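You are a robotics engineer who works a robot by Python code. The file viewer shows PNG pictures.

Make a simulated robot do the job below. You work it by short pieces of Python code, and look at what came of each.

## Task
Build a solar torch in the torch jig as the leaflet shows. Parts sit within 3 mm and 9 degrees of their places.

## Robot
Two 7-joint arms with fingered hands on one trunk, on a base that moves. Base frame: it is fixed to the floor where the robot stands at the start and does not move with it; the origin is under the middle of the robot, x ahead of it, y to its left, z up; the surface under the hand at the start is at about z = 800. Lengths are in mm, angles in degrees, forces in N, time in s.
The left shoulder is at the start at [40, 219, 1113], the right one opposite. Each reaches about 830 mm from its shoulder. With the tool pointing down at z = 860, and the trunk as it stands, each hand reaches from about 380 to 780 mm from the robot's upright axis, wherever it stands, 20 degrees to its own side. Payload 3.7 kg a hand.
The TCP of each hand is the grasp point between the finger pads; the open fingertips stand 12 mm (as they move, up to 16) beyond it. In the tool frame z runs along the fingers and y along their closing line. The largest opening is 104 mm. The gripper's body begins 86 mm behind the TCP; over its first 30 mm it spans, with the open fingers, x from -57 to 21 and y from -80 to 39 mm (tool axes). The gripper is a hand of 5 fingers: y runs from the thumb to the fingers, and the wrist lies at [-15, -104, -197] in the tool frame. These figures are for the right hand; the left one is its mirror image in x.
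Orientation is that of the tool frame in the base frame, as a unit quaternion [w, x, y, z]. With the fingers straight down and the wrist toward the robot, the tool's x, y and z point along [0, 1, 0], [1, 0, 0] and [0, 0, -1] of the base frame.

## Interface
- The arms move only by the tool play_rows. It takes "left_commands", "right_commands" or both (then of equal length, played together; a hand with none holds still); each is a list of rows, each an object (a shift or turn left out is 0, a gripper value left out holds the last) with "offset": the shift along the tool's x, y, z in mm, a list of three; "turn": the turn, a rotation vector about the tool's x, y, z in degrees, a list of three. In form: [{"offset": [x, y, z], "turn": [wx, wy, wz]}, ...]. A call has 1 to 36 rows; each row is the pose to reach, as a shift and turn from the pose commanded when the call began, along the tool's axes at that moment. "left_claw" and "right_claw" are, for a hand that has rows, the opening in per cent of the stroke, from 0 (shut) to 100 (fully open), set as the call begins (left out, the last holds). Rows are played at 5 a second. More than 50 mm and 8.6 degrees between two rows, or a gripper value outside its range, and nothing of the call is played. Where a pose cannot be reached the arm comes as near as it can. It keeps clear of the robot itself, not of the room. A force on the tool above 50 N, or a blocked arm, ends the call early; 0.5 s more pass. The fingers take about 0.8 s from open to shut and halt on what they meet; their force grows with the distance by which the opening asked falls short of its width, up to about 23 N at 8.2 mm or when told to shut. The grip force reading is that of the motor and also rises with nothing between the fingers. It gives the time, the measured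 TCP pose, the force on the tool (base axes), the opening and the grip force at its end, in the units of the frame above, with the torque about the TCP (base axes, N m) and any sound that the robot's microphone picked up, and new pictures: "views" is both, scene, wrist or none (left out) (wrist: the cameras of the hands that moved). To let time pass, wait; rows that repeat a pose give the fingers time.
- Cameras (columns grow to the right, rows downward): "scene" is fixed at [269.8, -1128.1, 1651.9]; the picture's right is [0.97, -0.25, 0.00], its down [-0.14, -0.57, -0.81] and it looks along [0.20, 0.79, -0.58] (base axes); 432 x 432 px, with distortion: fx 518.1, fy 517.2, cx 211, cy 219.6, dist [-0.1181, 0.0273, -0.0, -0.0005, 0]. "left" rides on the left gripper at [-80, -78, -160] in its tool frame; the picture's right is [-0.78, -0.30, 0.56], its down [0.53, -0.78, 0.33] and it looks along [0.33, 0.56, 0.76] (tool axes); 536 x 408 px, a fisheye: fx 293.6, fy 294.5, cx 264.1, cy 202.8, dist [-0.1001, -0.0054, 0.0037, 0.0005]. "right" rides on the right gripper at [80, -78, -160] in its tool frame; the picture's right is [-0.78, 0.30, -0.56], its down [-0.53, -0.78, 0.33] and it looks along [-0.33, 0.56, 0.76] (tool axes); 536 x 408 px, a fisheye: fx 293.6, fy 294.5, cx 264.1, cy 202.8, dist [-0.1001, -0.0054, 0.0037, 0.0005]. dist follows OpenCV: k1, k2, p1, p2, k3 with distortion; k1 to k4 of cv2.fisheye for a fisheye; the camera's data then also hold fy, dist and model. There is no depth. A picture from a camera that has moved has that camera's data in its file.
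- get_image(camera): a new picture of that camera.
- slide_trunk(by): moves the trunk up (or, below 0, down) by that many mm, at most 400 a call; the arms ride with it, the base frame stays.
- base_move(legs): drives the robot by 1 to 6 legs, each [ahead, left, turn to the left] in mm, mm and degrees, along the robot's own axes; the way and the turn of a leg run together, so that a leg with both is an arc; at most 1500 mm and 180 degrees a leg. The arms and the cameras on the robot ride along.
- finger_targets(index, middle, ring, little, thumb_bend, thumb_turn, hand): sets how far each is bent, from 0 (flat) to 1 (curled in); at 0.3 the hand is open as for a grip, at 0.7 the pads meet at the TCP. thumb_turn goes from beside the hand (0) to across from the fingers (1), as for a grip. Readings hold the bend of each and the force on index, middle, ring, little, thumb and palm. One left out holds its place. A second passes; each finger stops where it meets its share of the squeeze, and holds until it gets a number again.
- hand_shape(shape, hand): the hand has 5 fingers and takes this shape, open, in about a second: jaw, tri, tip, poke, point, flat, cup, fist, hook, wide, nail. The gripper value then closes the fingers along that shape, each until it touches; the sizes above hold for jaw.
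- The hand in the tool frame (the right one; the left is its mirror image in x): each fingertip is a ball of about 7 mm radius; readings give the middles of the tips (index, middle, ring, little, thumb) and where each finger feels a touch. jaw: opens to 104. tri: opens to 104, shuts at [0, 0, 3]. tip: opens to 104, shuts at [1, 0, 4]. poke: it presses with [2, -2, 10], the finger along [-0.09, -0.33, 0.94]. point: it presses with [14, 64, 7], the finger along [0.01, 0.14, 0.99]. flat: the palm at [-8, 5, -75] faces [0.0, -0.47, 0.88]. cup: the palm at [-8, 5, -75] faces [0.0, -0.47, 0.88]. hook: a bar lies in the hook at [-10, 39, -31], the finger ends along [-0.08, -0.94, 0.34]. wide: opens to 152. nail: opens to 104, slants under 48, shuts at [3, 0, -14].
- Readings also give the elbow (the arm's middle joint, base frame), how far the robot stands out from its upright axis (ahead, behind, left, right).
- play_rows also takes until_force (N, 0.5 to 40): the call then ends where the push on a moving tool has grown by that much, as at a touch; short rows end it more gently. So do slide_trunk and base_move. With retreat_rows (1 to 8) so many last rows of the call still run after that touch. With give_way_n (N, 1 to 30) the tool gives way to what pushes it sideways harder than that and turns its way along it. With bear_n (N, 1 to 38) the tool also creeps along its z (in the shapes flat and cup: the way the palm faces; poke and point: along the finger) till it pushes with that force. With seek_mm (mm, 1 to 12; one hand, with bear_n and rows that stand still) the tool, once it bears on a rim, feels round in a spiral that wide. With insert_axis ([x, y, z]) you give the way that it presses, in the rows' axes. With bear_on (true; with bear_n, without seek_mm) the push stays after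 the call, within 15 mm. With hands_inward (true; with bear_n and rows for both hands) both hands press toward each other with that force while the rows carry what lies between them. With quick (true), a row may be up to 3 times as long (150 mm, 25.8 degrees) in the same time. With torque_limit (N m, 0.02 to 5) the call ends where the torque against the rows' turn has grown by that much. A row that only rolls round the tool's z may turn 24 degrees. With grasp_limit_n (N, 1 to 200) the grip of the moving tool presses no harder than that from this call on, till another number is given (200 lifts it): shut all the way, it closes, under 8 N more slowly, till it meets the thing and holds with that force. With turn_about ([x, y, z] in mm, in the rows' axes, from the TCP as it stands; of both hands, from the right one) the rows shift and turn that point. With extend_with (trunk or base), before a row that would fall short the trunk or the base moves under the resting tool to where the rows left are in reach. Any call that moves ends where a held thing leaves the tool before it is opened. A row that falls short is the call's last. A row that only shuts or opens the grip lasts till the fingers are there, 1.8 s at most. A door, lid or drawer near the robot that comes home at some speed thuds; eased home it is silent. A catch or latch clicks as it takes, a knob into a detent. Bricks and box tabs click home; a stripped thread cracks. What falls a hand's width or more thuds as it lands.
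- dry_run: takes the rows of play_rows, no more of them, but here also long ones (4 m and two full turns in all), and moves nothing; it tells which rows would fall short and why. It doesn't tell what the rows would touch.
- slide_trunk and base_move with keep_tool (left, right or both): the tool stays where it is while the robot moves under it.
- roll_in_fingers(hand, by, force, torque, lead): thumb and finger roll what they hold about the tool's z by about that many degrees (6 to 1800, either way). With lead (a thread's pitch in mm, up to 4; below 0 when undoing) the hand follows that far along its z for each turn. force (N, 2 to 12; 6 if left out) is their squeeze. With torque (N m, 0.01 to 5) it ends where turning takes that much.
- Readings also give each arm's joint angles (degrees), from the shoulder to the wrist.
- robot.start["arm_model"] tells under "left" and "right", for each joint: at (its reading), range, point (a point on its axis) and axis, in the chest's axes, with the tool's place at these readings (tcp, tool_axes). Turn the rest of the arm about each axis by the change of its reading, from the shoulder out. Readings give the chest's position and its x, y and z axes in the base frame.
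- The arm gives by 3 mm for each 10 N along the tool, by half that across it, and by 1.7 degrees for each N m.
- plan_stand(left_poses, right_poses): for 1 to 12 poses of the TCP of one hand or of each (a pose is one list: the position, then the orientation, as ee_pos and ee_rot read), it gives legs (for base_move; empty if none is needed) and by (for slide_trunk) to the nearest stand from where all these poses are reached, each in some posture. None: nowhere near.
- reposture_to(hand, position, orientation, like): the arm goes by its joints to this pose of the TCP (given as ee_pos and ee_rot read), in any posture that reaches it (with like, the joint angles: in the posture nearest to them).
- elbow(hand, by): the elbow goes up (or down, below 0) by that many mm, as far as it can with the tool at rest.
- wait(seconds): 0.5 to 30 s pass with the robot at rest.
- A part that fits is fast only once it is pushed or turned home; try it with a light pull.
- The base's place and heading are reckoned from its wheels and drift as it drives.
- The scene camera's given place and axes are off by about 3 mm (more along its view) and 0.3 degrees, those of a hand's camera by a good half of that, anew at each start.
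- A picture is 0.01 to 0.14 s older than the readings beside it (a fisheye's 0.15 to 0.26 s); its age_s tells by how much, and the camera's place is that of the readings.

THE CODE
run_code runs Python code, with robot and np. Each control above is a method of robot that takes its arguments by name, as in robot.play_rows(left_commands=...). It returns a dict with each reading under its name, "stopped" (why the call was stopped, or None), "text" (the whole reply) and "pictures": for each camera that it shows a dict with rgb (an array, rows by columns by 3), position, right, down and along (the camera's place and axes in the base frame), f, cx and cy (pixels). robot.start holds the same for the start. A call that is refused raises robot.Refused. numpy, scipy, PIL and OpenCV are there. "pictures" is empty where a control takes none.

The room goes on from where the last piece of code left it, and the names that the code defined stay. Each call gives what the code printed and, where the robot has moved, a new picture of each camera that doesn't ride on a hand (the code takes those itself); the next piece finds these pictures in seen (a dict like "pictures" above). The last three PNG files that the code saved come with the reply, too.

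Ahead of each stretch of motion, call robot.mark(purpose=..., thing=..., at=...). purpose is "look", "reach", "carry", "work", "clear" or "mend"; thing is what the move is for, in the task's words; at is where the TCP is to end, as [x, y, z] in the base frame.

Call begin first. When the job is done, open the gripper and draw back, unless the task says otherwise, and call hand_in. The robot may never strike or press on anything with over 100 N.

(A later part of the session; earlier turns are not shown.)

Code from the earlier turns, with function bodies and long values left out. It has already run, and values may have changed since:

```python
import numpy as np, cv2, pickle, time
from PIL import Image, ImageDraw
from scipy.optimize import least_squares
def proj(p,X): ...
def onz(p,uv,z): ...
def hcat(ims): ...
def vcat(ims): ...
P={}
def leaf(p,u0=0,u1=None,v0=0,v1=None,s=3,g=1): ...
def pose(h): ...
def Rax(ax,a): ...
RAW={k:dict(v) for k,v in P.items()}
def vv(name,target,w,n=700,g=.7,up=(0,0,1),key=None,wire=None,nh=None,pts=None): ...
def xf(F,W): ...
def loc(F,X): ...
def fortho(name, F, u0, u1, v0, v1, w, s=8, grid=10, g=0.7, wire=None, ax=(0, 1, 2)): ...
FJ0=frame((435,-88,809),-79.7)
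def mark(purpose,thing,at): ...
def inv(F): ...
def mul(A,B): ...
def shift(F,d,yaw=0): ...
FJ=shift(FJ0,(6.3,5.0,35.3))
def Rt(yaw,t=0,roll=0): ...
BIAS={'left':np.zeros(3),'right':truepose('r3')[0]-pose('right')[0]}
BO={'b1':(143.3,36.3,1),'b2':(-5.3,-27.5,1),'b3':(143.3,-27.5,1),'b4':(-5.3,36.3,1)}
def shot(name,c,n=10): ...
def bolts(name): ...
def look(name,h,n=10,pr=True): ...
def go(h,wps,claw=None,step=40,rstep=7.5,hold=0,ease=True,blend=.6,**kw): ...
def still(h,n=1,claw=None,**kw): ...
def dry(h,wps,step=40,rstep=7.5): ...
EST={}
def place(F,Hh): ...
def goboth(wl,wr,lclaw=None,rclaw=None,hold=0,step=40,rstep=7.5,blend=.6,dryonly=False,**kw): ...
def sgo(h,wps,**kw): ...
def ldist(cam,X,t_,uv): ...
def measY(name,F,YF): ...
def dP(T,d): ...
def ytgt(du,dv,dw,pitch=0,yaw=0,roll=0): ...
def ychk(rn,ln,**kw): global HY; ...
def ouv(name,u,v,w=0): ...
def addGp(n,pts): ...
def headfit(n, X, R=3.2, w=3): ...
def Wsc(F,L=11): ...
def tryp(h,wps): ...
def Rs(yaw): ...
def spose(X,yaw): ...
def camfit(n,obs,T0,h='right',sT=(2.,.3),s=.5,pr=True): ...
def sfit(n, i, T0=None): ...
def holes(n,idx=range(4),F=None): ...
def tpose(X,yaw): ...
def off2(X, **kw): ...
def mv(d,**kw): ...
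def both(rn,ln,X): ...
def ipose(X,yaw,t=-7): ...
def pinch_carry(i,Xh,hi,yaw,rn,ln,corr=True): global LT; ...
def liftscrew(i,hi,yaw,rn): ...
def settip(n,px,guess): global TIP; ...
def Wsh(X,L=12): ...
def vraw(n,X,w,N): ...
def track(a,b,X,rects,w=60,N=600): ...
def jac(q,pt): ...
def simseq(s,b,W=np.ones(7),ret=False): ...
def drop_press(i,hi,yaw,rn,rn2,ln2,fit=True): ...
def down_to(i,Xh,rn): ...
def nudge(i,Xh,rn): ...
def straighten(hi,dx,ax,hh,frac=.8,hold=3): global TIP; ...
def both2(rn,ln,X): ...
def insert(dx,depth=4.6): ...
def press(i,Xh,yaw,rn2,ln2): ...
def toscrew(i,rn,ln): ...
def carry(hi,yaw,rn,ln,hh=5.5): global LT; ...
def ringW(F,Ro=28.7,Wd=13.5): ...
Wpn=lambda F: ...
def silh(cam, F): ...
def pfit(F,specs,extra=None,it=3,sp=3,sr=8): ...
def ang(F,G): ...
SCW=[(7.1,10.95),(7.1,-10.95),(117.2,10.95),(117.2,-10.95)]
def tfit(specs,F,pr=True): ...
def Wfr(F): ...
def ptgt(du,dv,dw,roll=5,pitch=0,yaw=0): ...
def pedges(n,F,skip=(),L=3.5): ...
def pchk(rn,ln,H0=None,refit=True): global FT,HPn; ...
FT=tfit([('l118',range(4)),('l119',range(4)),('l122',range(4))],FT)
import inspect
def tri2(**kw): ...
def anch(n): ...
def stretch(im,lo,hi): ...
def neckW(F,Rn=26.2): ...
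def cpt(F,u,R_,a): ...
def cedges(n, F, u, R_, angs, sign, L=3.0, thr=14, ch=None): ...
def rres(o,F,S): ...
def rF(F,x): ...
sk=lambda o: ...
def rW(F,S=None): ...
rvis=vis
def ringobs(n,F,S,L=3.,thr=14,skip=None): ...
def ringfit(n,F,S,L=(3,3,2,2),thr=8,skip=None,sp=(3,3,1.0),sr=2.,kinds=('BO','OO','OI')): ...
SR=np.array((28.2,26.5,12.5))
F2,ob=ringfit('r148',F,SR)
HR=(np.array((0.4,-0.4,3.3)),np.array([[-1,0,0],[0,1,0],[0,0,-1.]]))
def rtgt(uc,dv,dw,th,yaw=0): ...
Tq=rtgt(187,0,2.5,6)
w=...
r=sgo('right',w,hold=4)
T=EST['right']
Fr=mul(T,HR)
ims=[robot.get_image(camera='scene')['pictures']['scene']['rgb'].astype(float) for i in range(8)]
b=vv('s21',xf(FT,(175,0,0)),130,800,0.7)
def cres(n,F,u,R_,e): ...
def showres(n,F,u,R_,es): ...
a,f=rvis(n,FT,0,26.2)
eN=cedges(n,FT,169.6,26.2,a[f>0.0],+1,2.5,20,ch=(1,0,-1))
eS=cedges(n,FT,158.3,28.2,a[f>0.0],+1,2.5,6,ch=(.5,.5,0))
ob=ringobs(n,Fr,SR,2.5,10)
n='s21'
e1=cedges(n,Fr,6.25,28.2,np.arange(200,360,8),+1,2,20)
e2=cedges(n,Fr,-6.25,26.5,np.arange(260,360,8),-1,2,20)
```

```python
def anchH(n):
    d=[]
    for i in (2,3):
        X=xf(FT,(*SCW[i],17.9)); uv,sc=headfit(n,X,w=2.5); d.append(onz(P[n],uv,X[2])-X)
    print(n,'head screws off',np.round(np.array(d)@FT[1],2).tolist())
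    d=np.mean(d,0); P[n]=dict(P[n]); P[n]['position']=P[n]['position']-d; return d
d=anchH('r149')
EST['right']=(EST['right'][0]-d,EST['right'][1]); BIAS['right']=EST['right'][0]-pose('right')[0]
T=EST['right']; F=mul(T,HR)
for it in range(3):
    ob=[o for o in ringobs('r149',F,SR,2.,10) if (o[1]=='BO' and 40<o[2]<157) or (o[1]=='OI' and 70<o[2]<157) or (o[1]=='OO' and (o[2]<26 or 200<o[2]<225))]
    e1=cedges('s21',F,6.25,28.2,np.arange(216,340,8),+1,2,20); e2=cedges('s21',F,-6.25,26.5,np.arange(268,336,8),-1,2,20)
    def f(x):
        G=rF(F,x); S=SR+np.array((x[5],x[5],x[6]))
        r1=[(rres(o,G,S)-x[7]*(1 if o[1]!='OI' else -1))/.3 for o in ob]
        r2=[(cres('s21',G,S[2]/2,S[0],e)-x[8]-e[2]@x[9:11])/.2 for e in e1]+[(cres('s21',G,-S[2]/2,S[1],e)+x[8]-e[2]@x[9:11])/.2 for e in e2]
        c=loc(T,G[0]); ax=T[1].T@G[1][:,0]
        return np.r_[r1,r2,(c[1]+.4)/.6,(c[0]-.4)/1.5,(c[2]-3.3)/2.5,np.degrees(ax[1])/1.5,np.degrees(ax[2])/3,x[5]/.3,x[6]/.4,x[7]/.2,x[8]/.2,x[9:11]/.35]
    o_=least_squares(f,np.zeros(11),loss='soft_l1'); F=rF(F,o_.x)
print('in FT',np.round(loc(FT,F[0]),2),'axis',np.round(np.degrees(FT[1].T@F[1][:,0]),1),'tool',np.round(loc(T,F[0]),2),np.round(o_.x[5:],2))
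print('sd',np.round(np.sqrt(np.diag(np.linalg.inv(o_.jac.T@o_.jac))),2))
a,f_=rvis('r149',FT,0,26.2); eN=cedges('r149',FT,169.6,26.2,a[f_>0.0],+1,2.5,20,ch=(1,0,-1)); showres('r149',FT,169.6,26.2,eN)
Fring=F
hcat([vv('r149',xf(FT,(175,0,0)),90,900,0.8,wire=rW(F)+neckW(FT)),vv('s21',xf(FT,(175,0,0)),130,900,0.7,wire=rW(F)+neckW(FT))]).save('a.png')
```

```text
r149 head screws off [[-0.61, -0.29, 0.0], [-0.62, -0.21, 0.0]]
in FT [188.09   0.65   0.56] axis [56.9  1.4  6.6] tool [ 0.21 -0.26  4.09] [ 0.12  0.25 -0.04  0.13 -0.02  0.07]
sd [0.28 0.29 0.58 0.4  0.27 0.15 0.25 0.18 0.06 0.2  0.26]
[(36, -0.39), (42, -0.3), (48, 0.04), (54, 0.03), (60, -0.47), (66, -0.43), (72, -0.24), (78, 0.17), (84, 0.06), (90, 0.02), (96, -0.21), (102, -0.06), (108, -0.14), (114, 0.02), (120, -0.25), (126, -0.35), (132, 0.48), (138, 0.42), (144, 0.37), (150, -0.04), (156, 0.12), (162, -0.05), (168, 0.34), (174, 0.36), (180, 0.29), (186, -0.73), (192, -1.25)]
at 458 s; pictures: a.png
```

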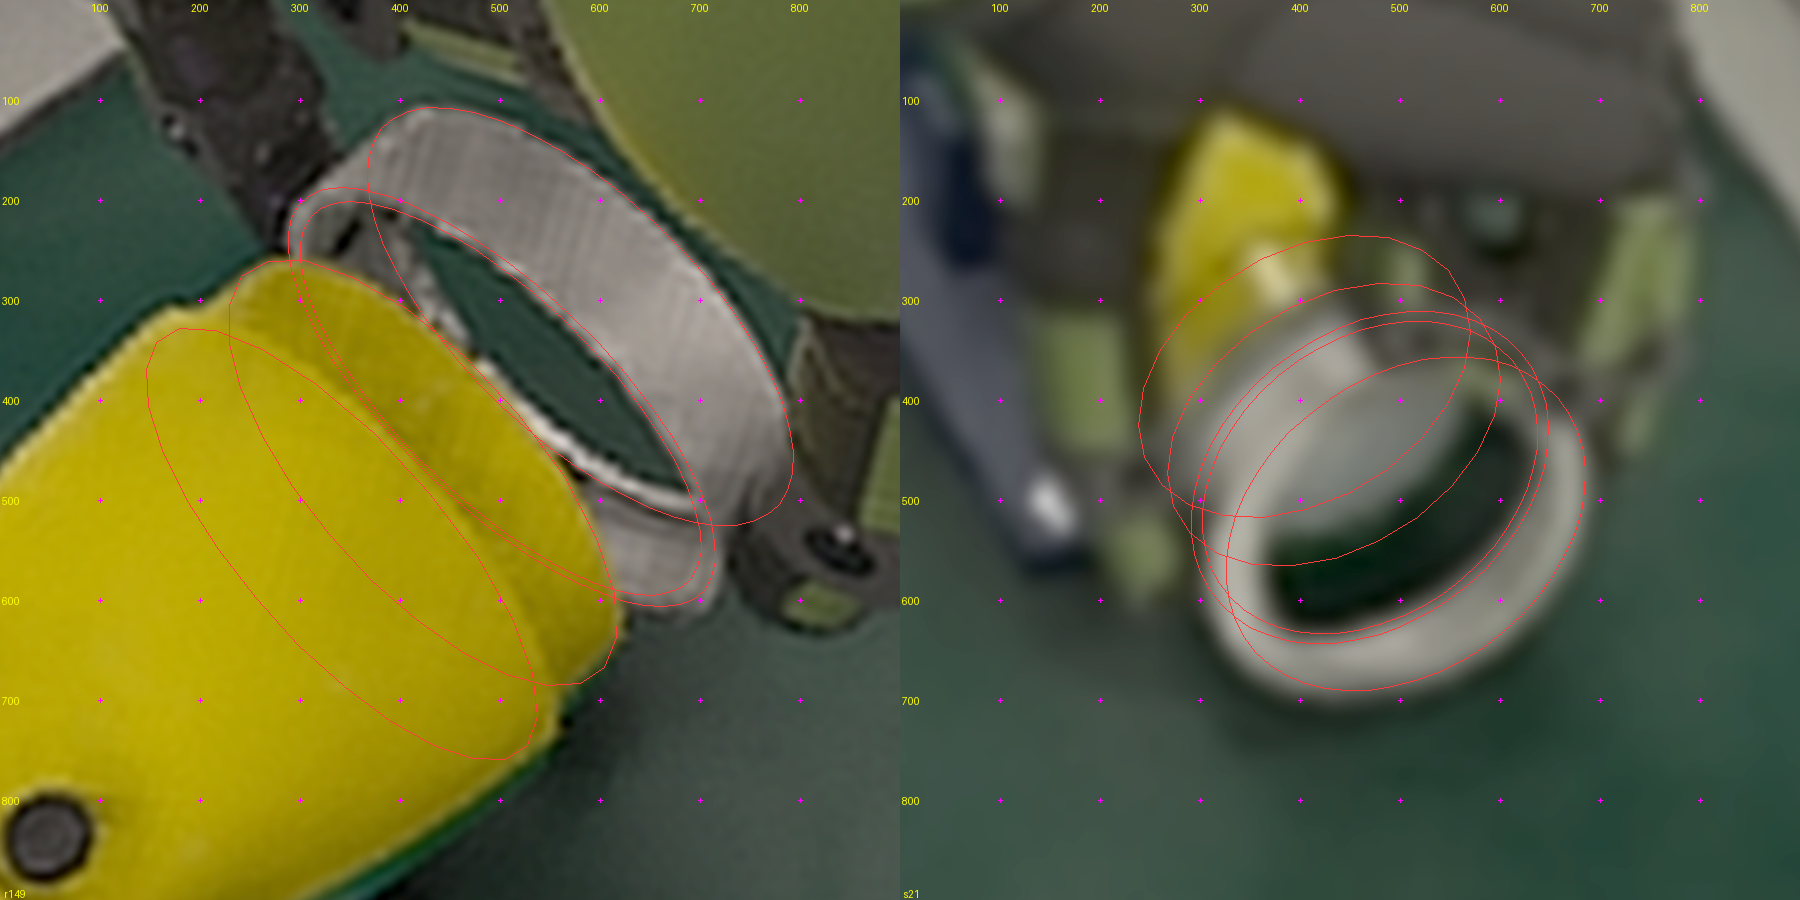

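```python
HR=mul(inv(EST['right']),Fring); SR=np.array((28.3,26.6,12.75))
Tq=rtgt(176.8,-0.1,2.8,6.5)
Tm=rtgt(183,-0.1,2.8,6.5)
r=sgo('right',[(Tm[0],Tm[1],4),(Tq[0],Tq[1],3)],hold=4,until_force=2.5)
def rchk(n,anchor=True):
    look(n,'right'); d=anchH(n)
    EST['right']=(EST['right'][0]-d,EST['right'][1]); BIAS['right']=EST['right'][0]-pose('right')[0]
    T=EST['right']; F=mul(T,HR); print('by hand pose: in FT',np.round(loc(FT,F[0]),2),'axis',np.round(np.degrees(FT[1].T@F[1][:,0])[1:],1))
    hcat([vv(n,xf(FT,(168,0,4)),90,900,0.8,wire=rW(F)+neckW(FT)),vv(n,xf(FT,(168,0,4)),90,900,0.8)]).save('a.png'); return F
F=rchk('r150'); print(r.get('right_mean force'))
```

```text
5 rows: every row is in reach
right fingertips at the last pose, as now bent (base frame): [[502.0, -262.0, 845.0], [469.0, -270.0, 909.0], [469.0, -286.0, 917.0], [469.0, -297.0, 922.0], [437.0, -272.0, 846.0]]
[459.7] stop=None pos=[470.0, -265.7, 848.9] F=[1.0, 0.9, -0.1] T=[-0.01, 0.01, 0.04] gap=51.0 gf=11.7 ff=[11.0, 0.0, 0.1, 0.0, 11.0, 0.0]
    right joints allow a turn about the tool's z of: [320.0, -30.0]
r150 69 before 0.32 after 0.13 [-0.19 -0.01 -0.06 -0.07  0.05 -0.04]
  true [ 471.34 -267.49  849.06] bias [ 1.34 -1.79  0.16] yaw 8.1 bolts 1
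r150 head screws off [[-0.35, -0.17, 0.0], [-0.33, -0.3, 0.0]]
by hand pose: in FT [175.79   0.03   2.39] axis [0.1 6.5]
[-0.35, 0.3, -0.24]
at 460 s; pictures: scene, a.png
```

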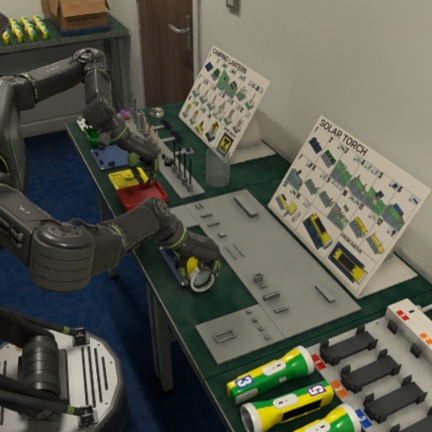

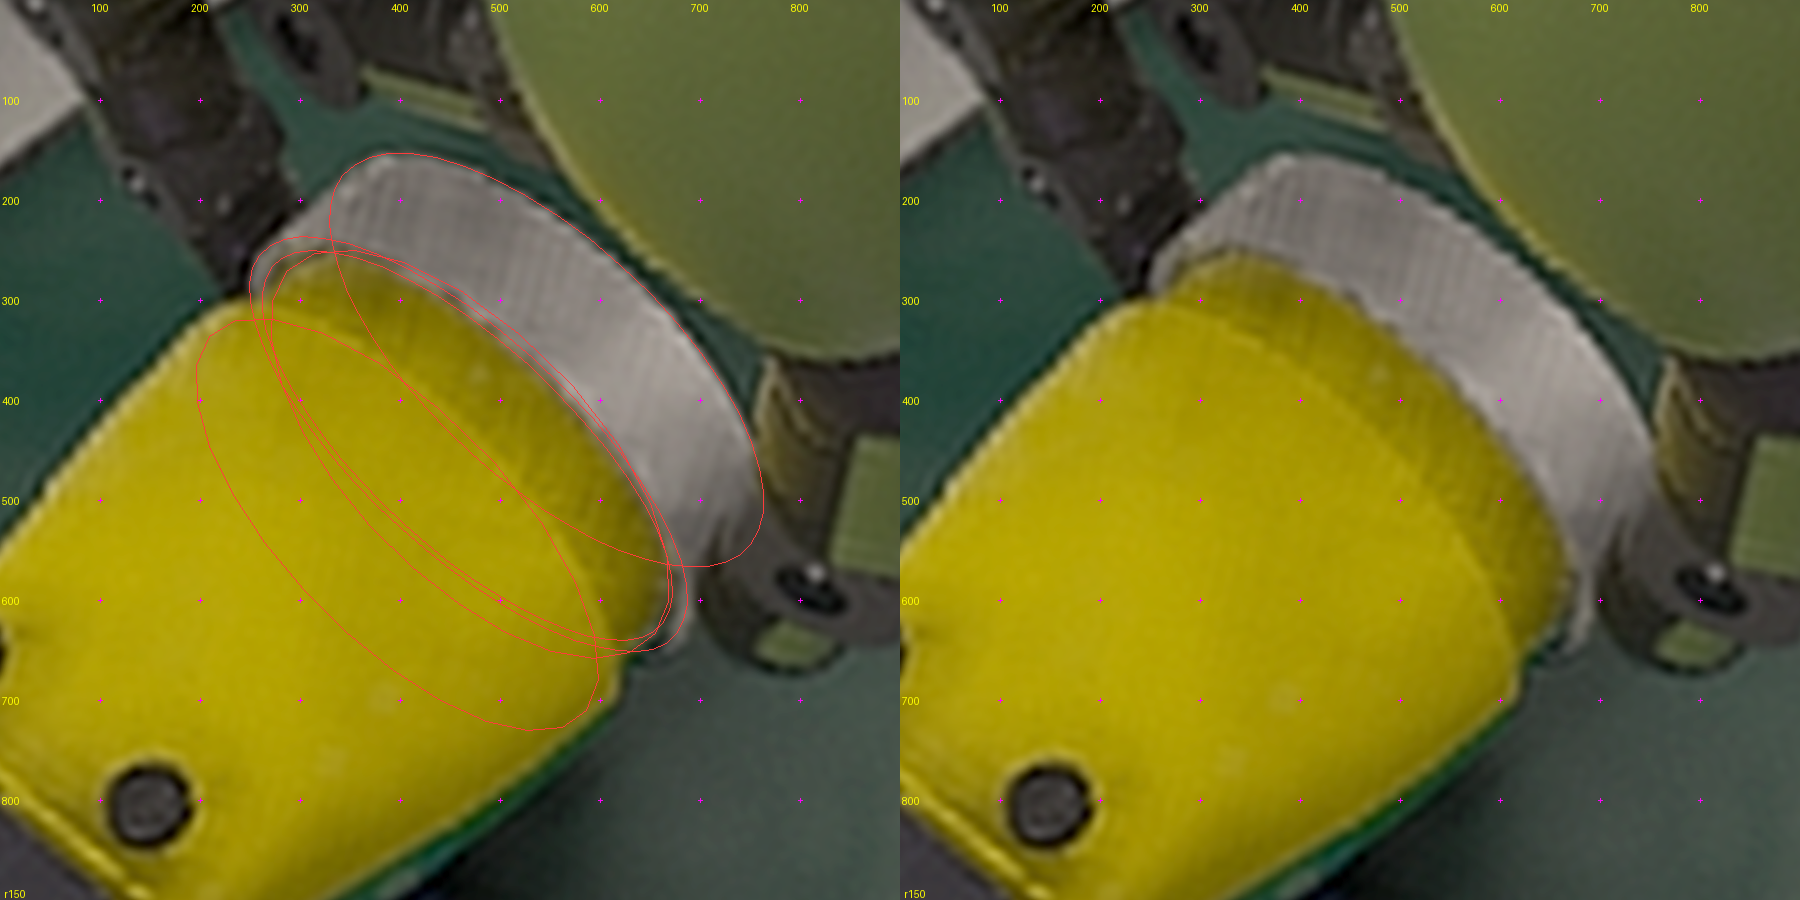

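```python
mark('work','white ring',rtgt(164.7,0,0,0)[0])
w=[rtgt(175.9,-0.1,0.3,6.5)+(1.5,),rtgt(174,-0.1,0.1,5)+(2,),rtgt(171.5,-0.1,0,3)+(2,)]
r=sgo('right',w,hold=3,until_force=3)
F=rchk('r151'); print(r.get('right_mean force'))
look('l131','left'); anch('l131')
```

```text
5 rows: every row is in reach
right fingertips at the last pose, as now bent (base frame): [[502.0, -258.0, 842.0], [469.0, -270.0, 906.0], [469.0, -286.0, 914.0], [469.0, -298.0, 918.0], [436.0, -268.0, 844.0]]
[461.5] stop=None pos=[469.7, -262.0, 847.7] F=[0.0, 0.4, 0.7] T=[0.02, 0.04, -0.02] gap=50.9 gf=11.4 ff=[11.2, 0.0, 0.1, 0.1, 11.3, 0.1]
    right joints allow a turn about the tool's z of: [320.0, -30.0]
r151 73 before 0.65 after 0.16 [-0.92 -0.36 -0.26 -0.07 -0.01 -0.05]
  true [ 470.14 -264.02  847.3 ] bias [ 0.44 -2.02 -0.4 ] yaw 8.1 bolts 2
r151 head screws off [[-0.57, -0.42, 0.0], [-0.59, -0.32, 0.0]]
by hand pose: in FT [172.15  -0.43   0.63] axis [0.1 3.1]
[0.46, -0.5, 0.89]
l131 44 before 0.50 after 0.09 [-0.25  0.39 -0.33 -0.06 -0.   -0.01]
  true [399.    84.35 913.48] bias [ 0.7  -0.05  0.68] yaw -10.1 bolts 3
l131 screws off [[-0.5, 0.06, 0.0], [-0.39, -0.28, 0.0]]
at 462 s; pictures: scene, a.png
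```

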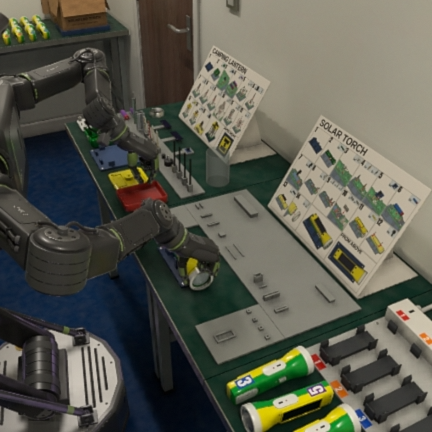

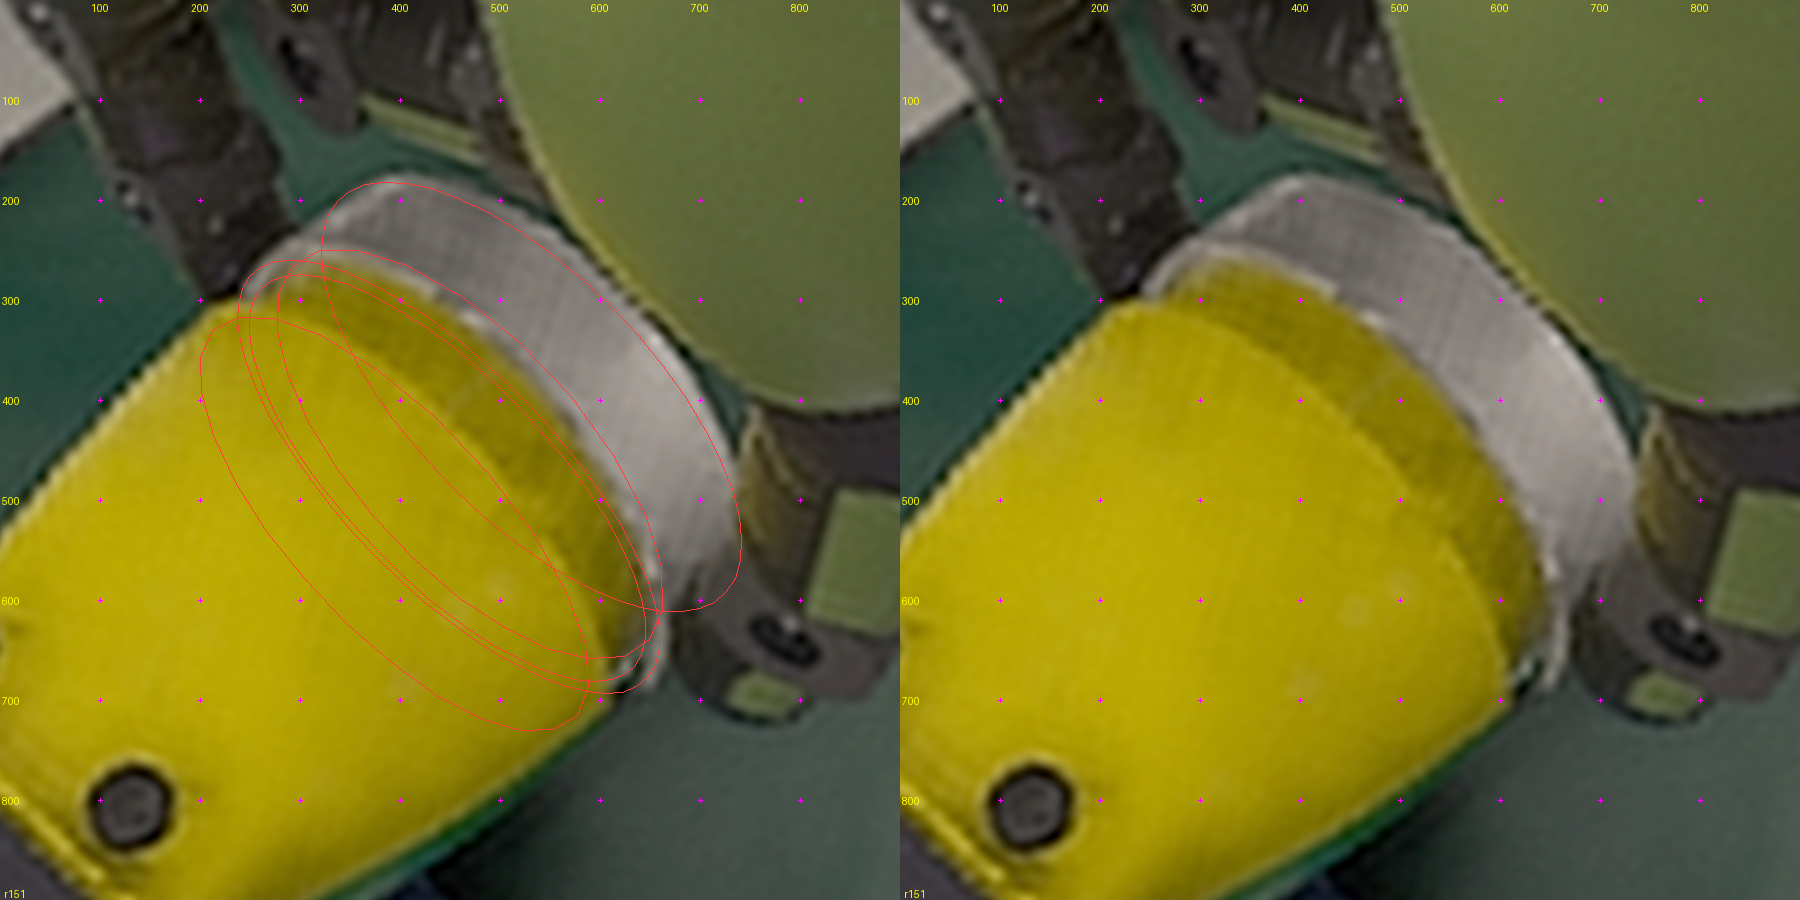

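```python
ax_=list(EST['right'][1].T@(-FT[1][:,0]))
r=still('right',8,bear_n=8,insert_axis=ax_)
print([l for l in r['text'].split('\n') if 'heard' in l or 'sound' in l or 'bear' in l or 'went' in l])
look('r152','right'); look('l132','left')
FT_old=FT
hcat([vv('r152',xf(FT,(160,0,4)),90,900,0.8),vv('l132',xf(FT,(20,0,4)),110,900,0.8)]).save('a.png')
```

```text
[463.5] stop=None pos=[467.8, -250.9, 846.1] F=[1.6, -7.4, 0.6] T=[0.0, -0.02, 0.01] gap=50.5 gf=11.8 ff=[11.8, 0.0, 0.1, 0.1, 11.6, 0.0]
    right joints allow a turn about the tool's z of: [320.0, -30.0] | heard: snap
   tips [-0.9, 31.8, 4.4] [-2.2, -33.7, 2.9] touch [[-1.0, 27.2, 3.5], None, None, None, [-2.2, -28.4, 1.9]] meanF [0.52, -3.22, 0.88]
['heard: snap']
r152 76 before 1.14 after 0.19 [-0.5  -0.06 -1.13 -0.11 -0.    0.02]
  true [ 468.54 -252.37  847.29] bias [ 0.74 -1.47  1.19] yaw 8.0 bolts 2
l132 44 before 0.41 after 0.10 [-0.47  0.69 -0.19 -0.04  0.02 -0.06]
  true [399.02  83.59 913.71] bias [ 0.82 -0.01  0.51] yaw -10.1 bolts 3
at 464 s; pictures: scene, a.png
```

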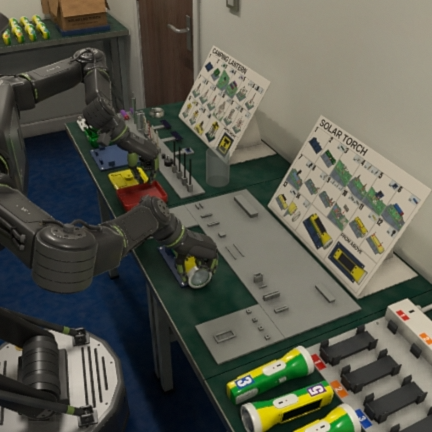

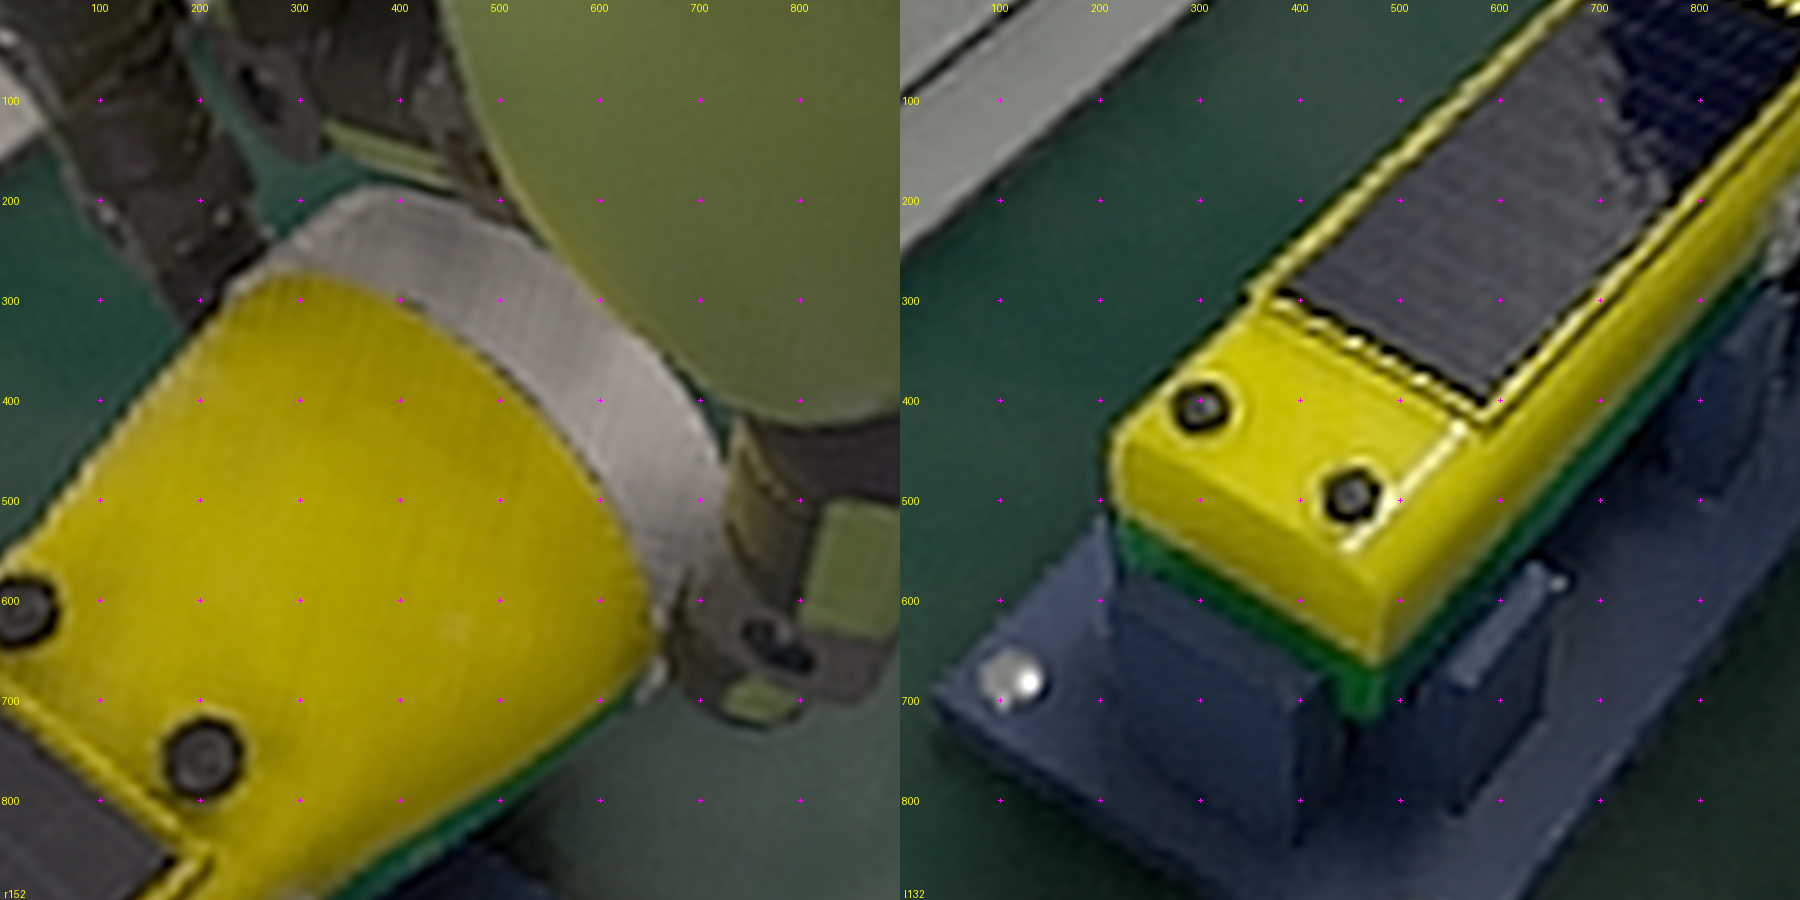

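```python
F1=shift(FT_old,(-3.2,0,0))
Fl=tfit([('l132',(0,1,2,3))],F1)
Frr=tfit([('r152',(0,1,2,3))],F1)
print('FJ',FJ)
print(robot.wait.__doc__ if hasattr(robot.wait,'__doc__') else '')
a=fortho('r152',FJ,-25,180,-50,50,0,s=7,g=0.6)
b=fortho('l132',FJ,-25,180,-50,50,0,s=7,g=0.6)
vcat([a,b]).save('a.png')
best=[n for n in P if n[0]=='r']
leaf(P['r146'],u0=270,u1=410,v0=200,v1=292,s=10).save('b.png')
```

```text
torch in FJ: tail [-0.05  0.41 -1.72] u=117 [116.94  -0.73  -1.72] n 4 res [ 0.1  0.1 -0.1 -0.1  0.2  0.1 -0.2 -0.1]
torch in FJ: tail [-0.7   0.54 -1.72] u=117 [116.29  -1.24  -1.72] n 4 res [ 0.4  0.6  0.5  0.2 -0.3 -0.1 -0.5 -0.2]
FJ (array([441.05, -93.3 , 844.3 ]), array([[ 0.18,  0.98,  0.  ],
       [-0.98,  0.18,  0.  ],
       [ 0.  ,  0.  ,  1.  ]]))
None
at 464 s; pictures: a.png, b.png
```

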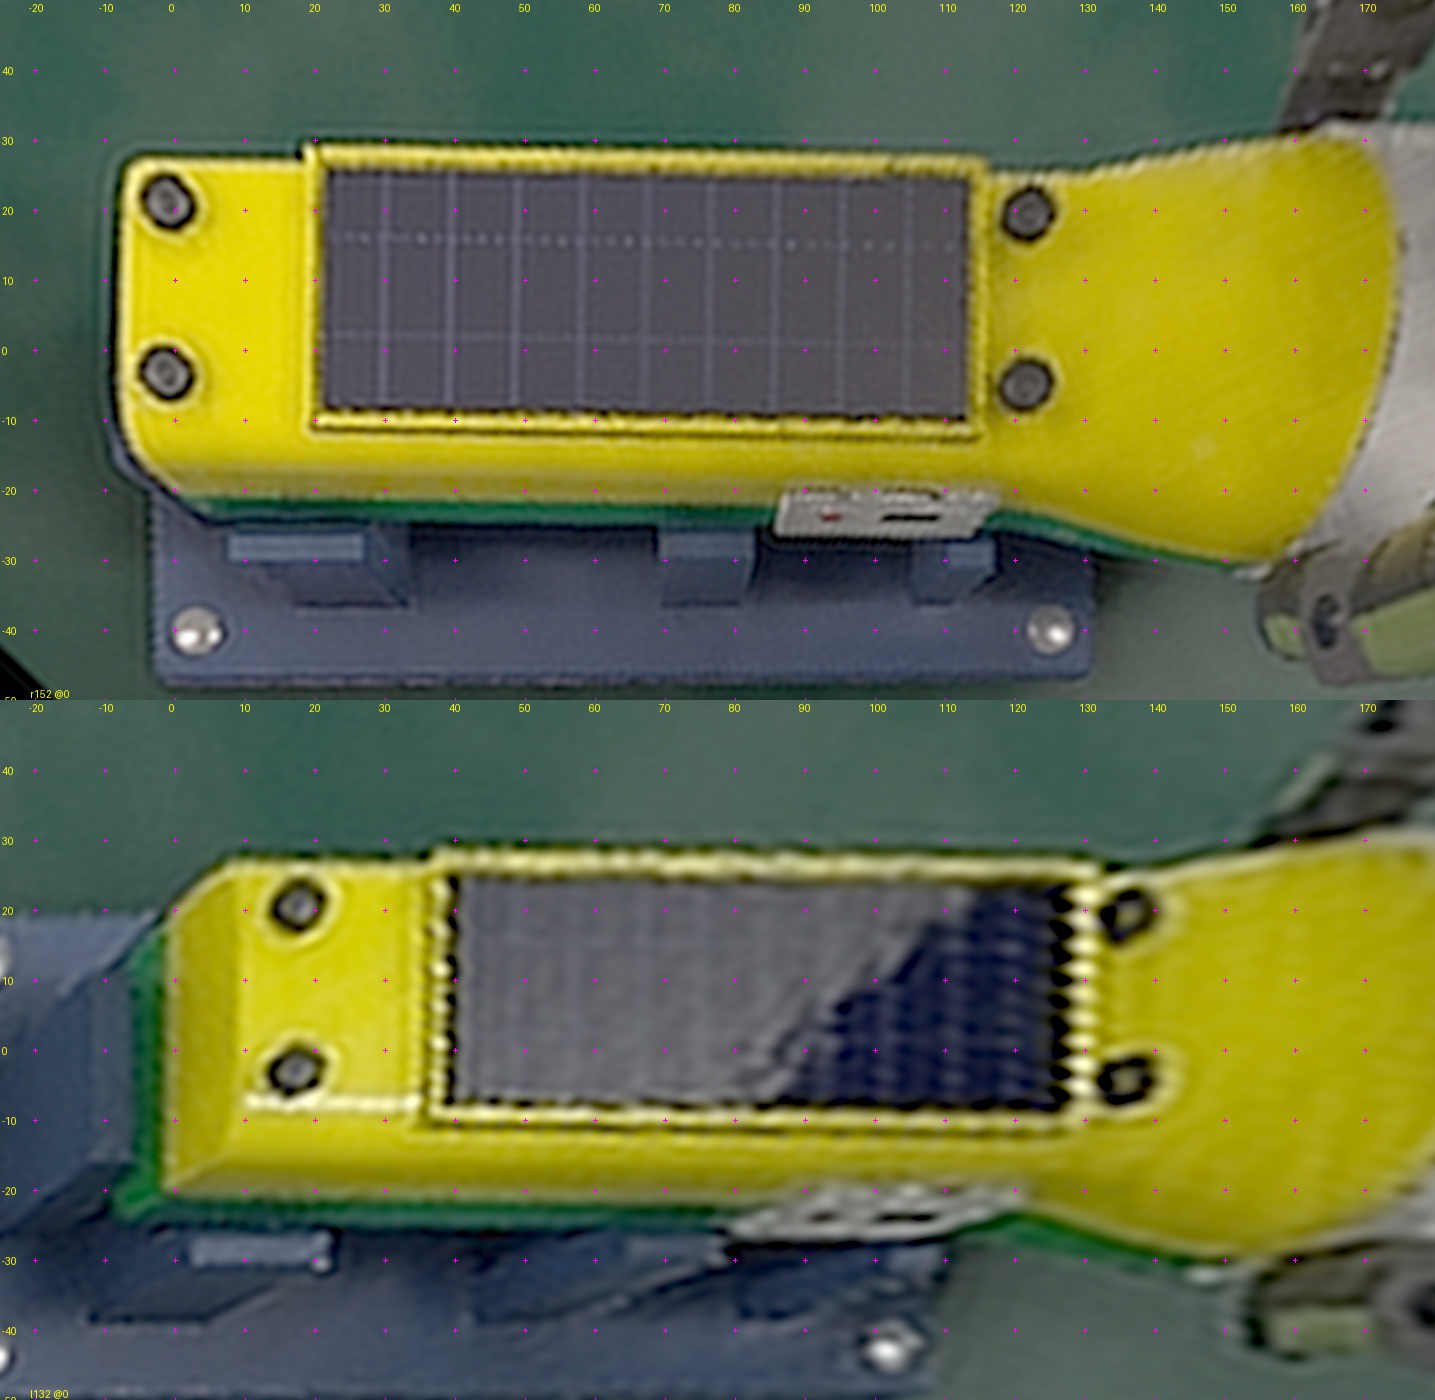

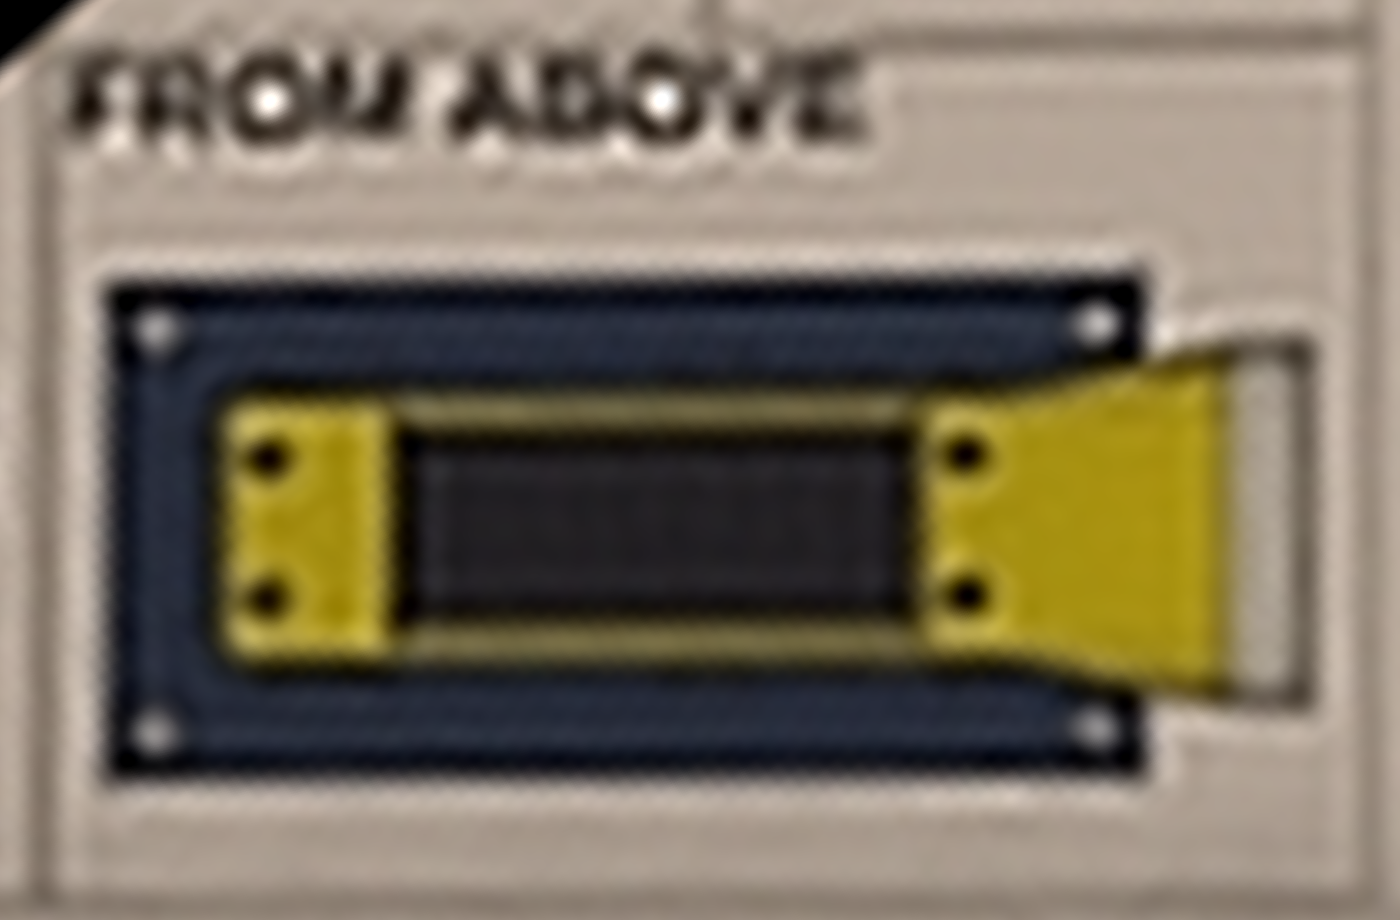

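```python
print(SCW)
cands=[k for k in globals() if 'BOL' in k.upper() or k in('BL','JB')]
print(cands)
for k in cands:
    try: print(k,np.round(loc(FJ,np.array(globals()[k])),2))
    except Exception as e: print(k,type(globals()[k]))
im=np.array(leaf(P['r146'],u0=270,u1=410,v0=200,v1=292,s=10)).astype(float)
def cen(x,y,sg,r=28):
    a=im[y-r:y+r+1,x-r:x+r+1,:2].mean(2)*sg; a=np.clip(a-(a.max()+np.median(a))/2,0,None); yy,xx=np.mgrid[-r:r+1,-r:r+1]; return np.array((x+(a*xx).sum()/a.sum(),y+(a*yy).sum()/a.sum()))
B=np.array([cen(*p,1) for p in [(156,330),(156,732),(1097,323),(1097,729)]]); Sx=np.array([cen(*p,-1) for p in [(268,457),(268,598),(965,453),(965,595)]])
print(np.round(B,1),np.round(Sx,1))
ss=(Sx[2:,0].mean()-Sx[:2,0].mean())/(SCW[2][0]-SCW[0][0]); print('screw scale',ss,'bolt px',B[2:,0].mean()-B[:2,0].mean(),'mid',B.mean(0),Sx.mean(0))
```

```text
[(7.1, 10.95), (7.1, -10.95), (117.2, 10.95), (117.2, -10.95)]
['BL', 'bolts']
BL [-67.76 314.27 -34.78]
bolts <class 'function'>
[[ 155.8  328.6]
 [ 154.   733.3]
 [1098.2  323.1]
 [1096.6  727.6]] [[267.8 458.2]
 [266.8 599. ]
 [965.  454.1]
 [967.  595. ]]
screw scale 6.345942572527545 bolt px 942.4674118228635 mid [626.15 528.16] [616.63 526.57]
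at 464 s; pictures: none, as the robot has not moved
```

```python
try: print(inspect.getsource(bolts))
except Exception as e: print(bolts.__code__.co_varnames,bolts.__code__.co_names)
for k,v in list(globals().items()):
    if isinstance(v,(np.ndarray,list)) and not k.startswith('_'):
        try:
            a=np.array(v,float)
            if a.shape==(4,3) and 800<a[:,2].mean()<815: print(k,np.round(loc(FJ,a),2).tolist())
        except Exception: pass
```

```text
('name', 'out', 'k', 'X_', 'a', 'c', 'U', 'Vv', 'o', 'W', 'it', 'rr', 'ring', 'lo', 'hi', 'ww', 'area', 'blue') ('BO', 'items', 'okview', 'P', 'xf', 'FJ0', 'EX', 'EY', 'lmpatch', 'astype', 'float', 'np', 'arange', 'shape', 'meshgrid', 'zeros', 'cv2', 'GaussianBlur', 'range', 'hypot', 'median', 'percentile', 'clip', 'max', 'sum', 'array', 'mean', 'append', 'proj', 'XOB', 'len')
at 464 s; pictures: none, as the robot has not moved
```

```python
print(BO)
Bj=np.array([loc(FJ,xf(FJ0,v)) for v in BO.values()]); print(np.round(Bj,2))
db=Bj[:,0].max()-Bj[:,0].min(); 
us=np.sort(Bj[:,0]); db=us[2:].mean()-us[:2].mean(); um=us.mean()
sb=942.47/db; print('bolt scale',sb,'screw scale',ss)
for cx in (690,708,725):
    ub=(626.15-cx)/sb; usn=(616.63-cx)/ss
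    print(cx,'nominal tail in FJ',um+(usn-ub)-62.15)
print('v centre',Bj[:,1].mean())
```

```text
{'b1': (143.3, 36.3, 1), 'b2': (-5.3, -27.5, 1), 'b3': (143.3, -27.5, 1), 'b4': (-5.3, 36.3, 1)}
[[137.   31.3 -34.3]
 [-11.6 -32.5 -34.3]
 [137.  -32.5 -34.3]
 [-11.6  31.3 -34.3]]
bolt scale 6.342328398384926 screw scale 6.345942572527545
690 nominal tail in FJ -0.9444375853040228
708 nominal tail in FJ -0.9428212304329122
725 nominal tail in FJ -0.9412946730546352
v centre -0.600000000000013
at 464 s; pictures: none, as the robot has not moved
```

```python
T=EST['right']
pe=np.array((445,-365,945.))
mark('clear','white ring',pe)
u_=FT[1][:,0]
r=go('right',[(T[0]+u_*1.5,T[1],1.0)],claw=90,hold=1,grasp_limit_n=200)
T=EST['right']
wr=[(T[0]+u_*10+np.array((0,0,18.)),T[1],18),(T[0]+u_*35+np.array((0,0,55.)),T[1],35),(pe,Rt(8,0,0),35)]
TL_=EST['left']
wl=[(TL_[0]+np.array((-10,0,25.)),TL_[1])]
print(dry('right',wr,40,7.5)['text'][:200]); print(dry('left',wl,40,7.5)['text'][:200])
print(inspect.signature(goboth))
r=goboth(wl,wr,100,100,3)
look('r153','right'); look('l133','left')
hcat([vv('r153',xf(FT,(90,0,0)),200,900,0.7),vv('l133',xf(FT,(80,0,0)),170,900,0.7)]).save('a.png')
hcat([Image.fromarray(RAW[n]['rgb']).resize((804,612),Image.LANCZOS) for n in('r153','l133')]).save('c.png')
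```

```text
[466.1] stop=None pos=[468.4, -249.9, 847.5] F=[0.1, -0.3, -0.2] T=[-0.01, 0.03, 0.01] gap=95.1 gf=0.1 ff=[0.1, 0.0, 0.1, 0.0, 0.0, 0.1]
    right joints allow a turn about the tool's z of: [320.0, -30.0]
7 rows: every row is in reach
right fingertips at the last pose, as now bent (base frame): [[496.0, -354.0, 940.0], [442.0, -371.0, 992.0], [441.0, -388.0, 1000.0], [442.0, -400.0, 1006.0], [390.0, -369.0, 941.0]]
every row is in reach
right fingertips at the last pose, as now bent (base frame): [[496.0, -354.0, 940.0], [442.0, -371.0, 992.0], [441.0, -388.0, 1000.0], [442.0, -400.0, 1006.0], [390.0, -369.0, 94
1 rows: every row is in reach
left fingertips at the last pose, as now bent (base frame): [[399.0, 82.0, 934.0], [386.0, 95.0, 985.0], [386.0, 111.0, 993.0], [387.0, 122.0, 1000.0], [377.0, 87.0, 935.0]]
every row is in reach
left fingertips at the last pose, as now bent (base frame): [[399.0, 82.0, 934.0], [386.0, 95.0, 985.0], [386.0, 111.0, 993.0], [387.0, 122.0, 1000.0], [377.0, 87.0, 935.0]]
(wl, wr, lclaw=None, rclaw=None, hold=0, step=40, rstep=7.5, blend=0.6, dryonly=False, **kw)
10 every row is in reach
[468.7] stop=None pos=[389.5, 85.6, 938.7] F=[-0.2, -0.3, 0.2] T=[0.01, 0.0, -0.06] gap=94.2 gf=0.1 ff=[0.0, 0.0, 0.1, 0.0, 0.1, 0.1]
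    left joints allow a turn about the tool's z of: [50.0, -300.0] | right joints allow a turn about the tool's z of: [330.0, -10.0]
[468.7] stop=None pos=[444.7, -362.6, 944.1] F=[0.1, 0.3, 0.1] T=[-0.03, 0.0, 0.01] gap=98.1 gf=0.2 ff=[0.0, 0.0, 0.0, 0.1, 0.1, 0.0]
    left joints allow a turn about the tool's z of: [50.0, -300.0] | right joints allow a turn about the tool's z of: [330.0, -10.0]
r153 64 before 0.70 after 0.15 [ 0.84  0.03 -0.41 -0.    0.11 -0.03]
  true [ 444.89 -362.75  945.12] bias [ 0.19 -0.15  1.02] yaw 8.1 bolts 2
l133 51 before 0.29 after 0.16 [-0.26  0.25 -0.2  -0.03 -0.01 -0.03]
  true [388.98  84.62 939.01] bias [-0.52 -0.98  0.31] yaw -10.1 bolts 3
at 471 s; pictures: scene, a.png, c.png
```

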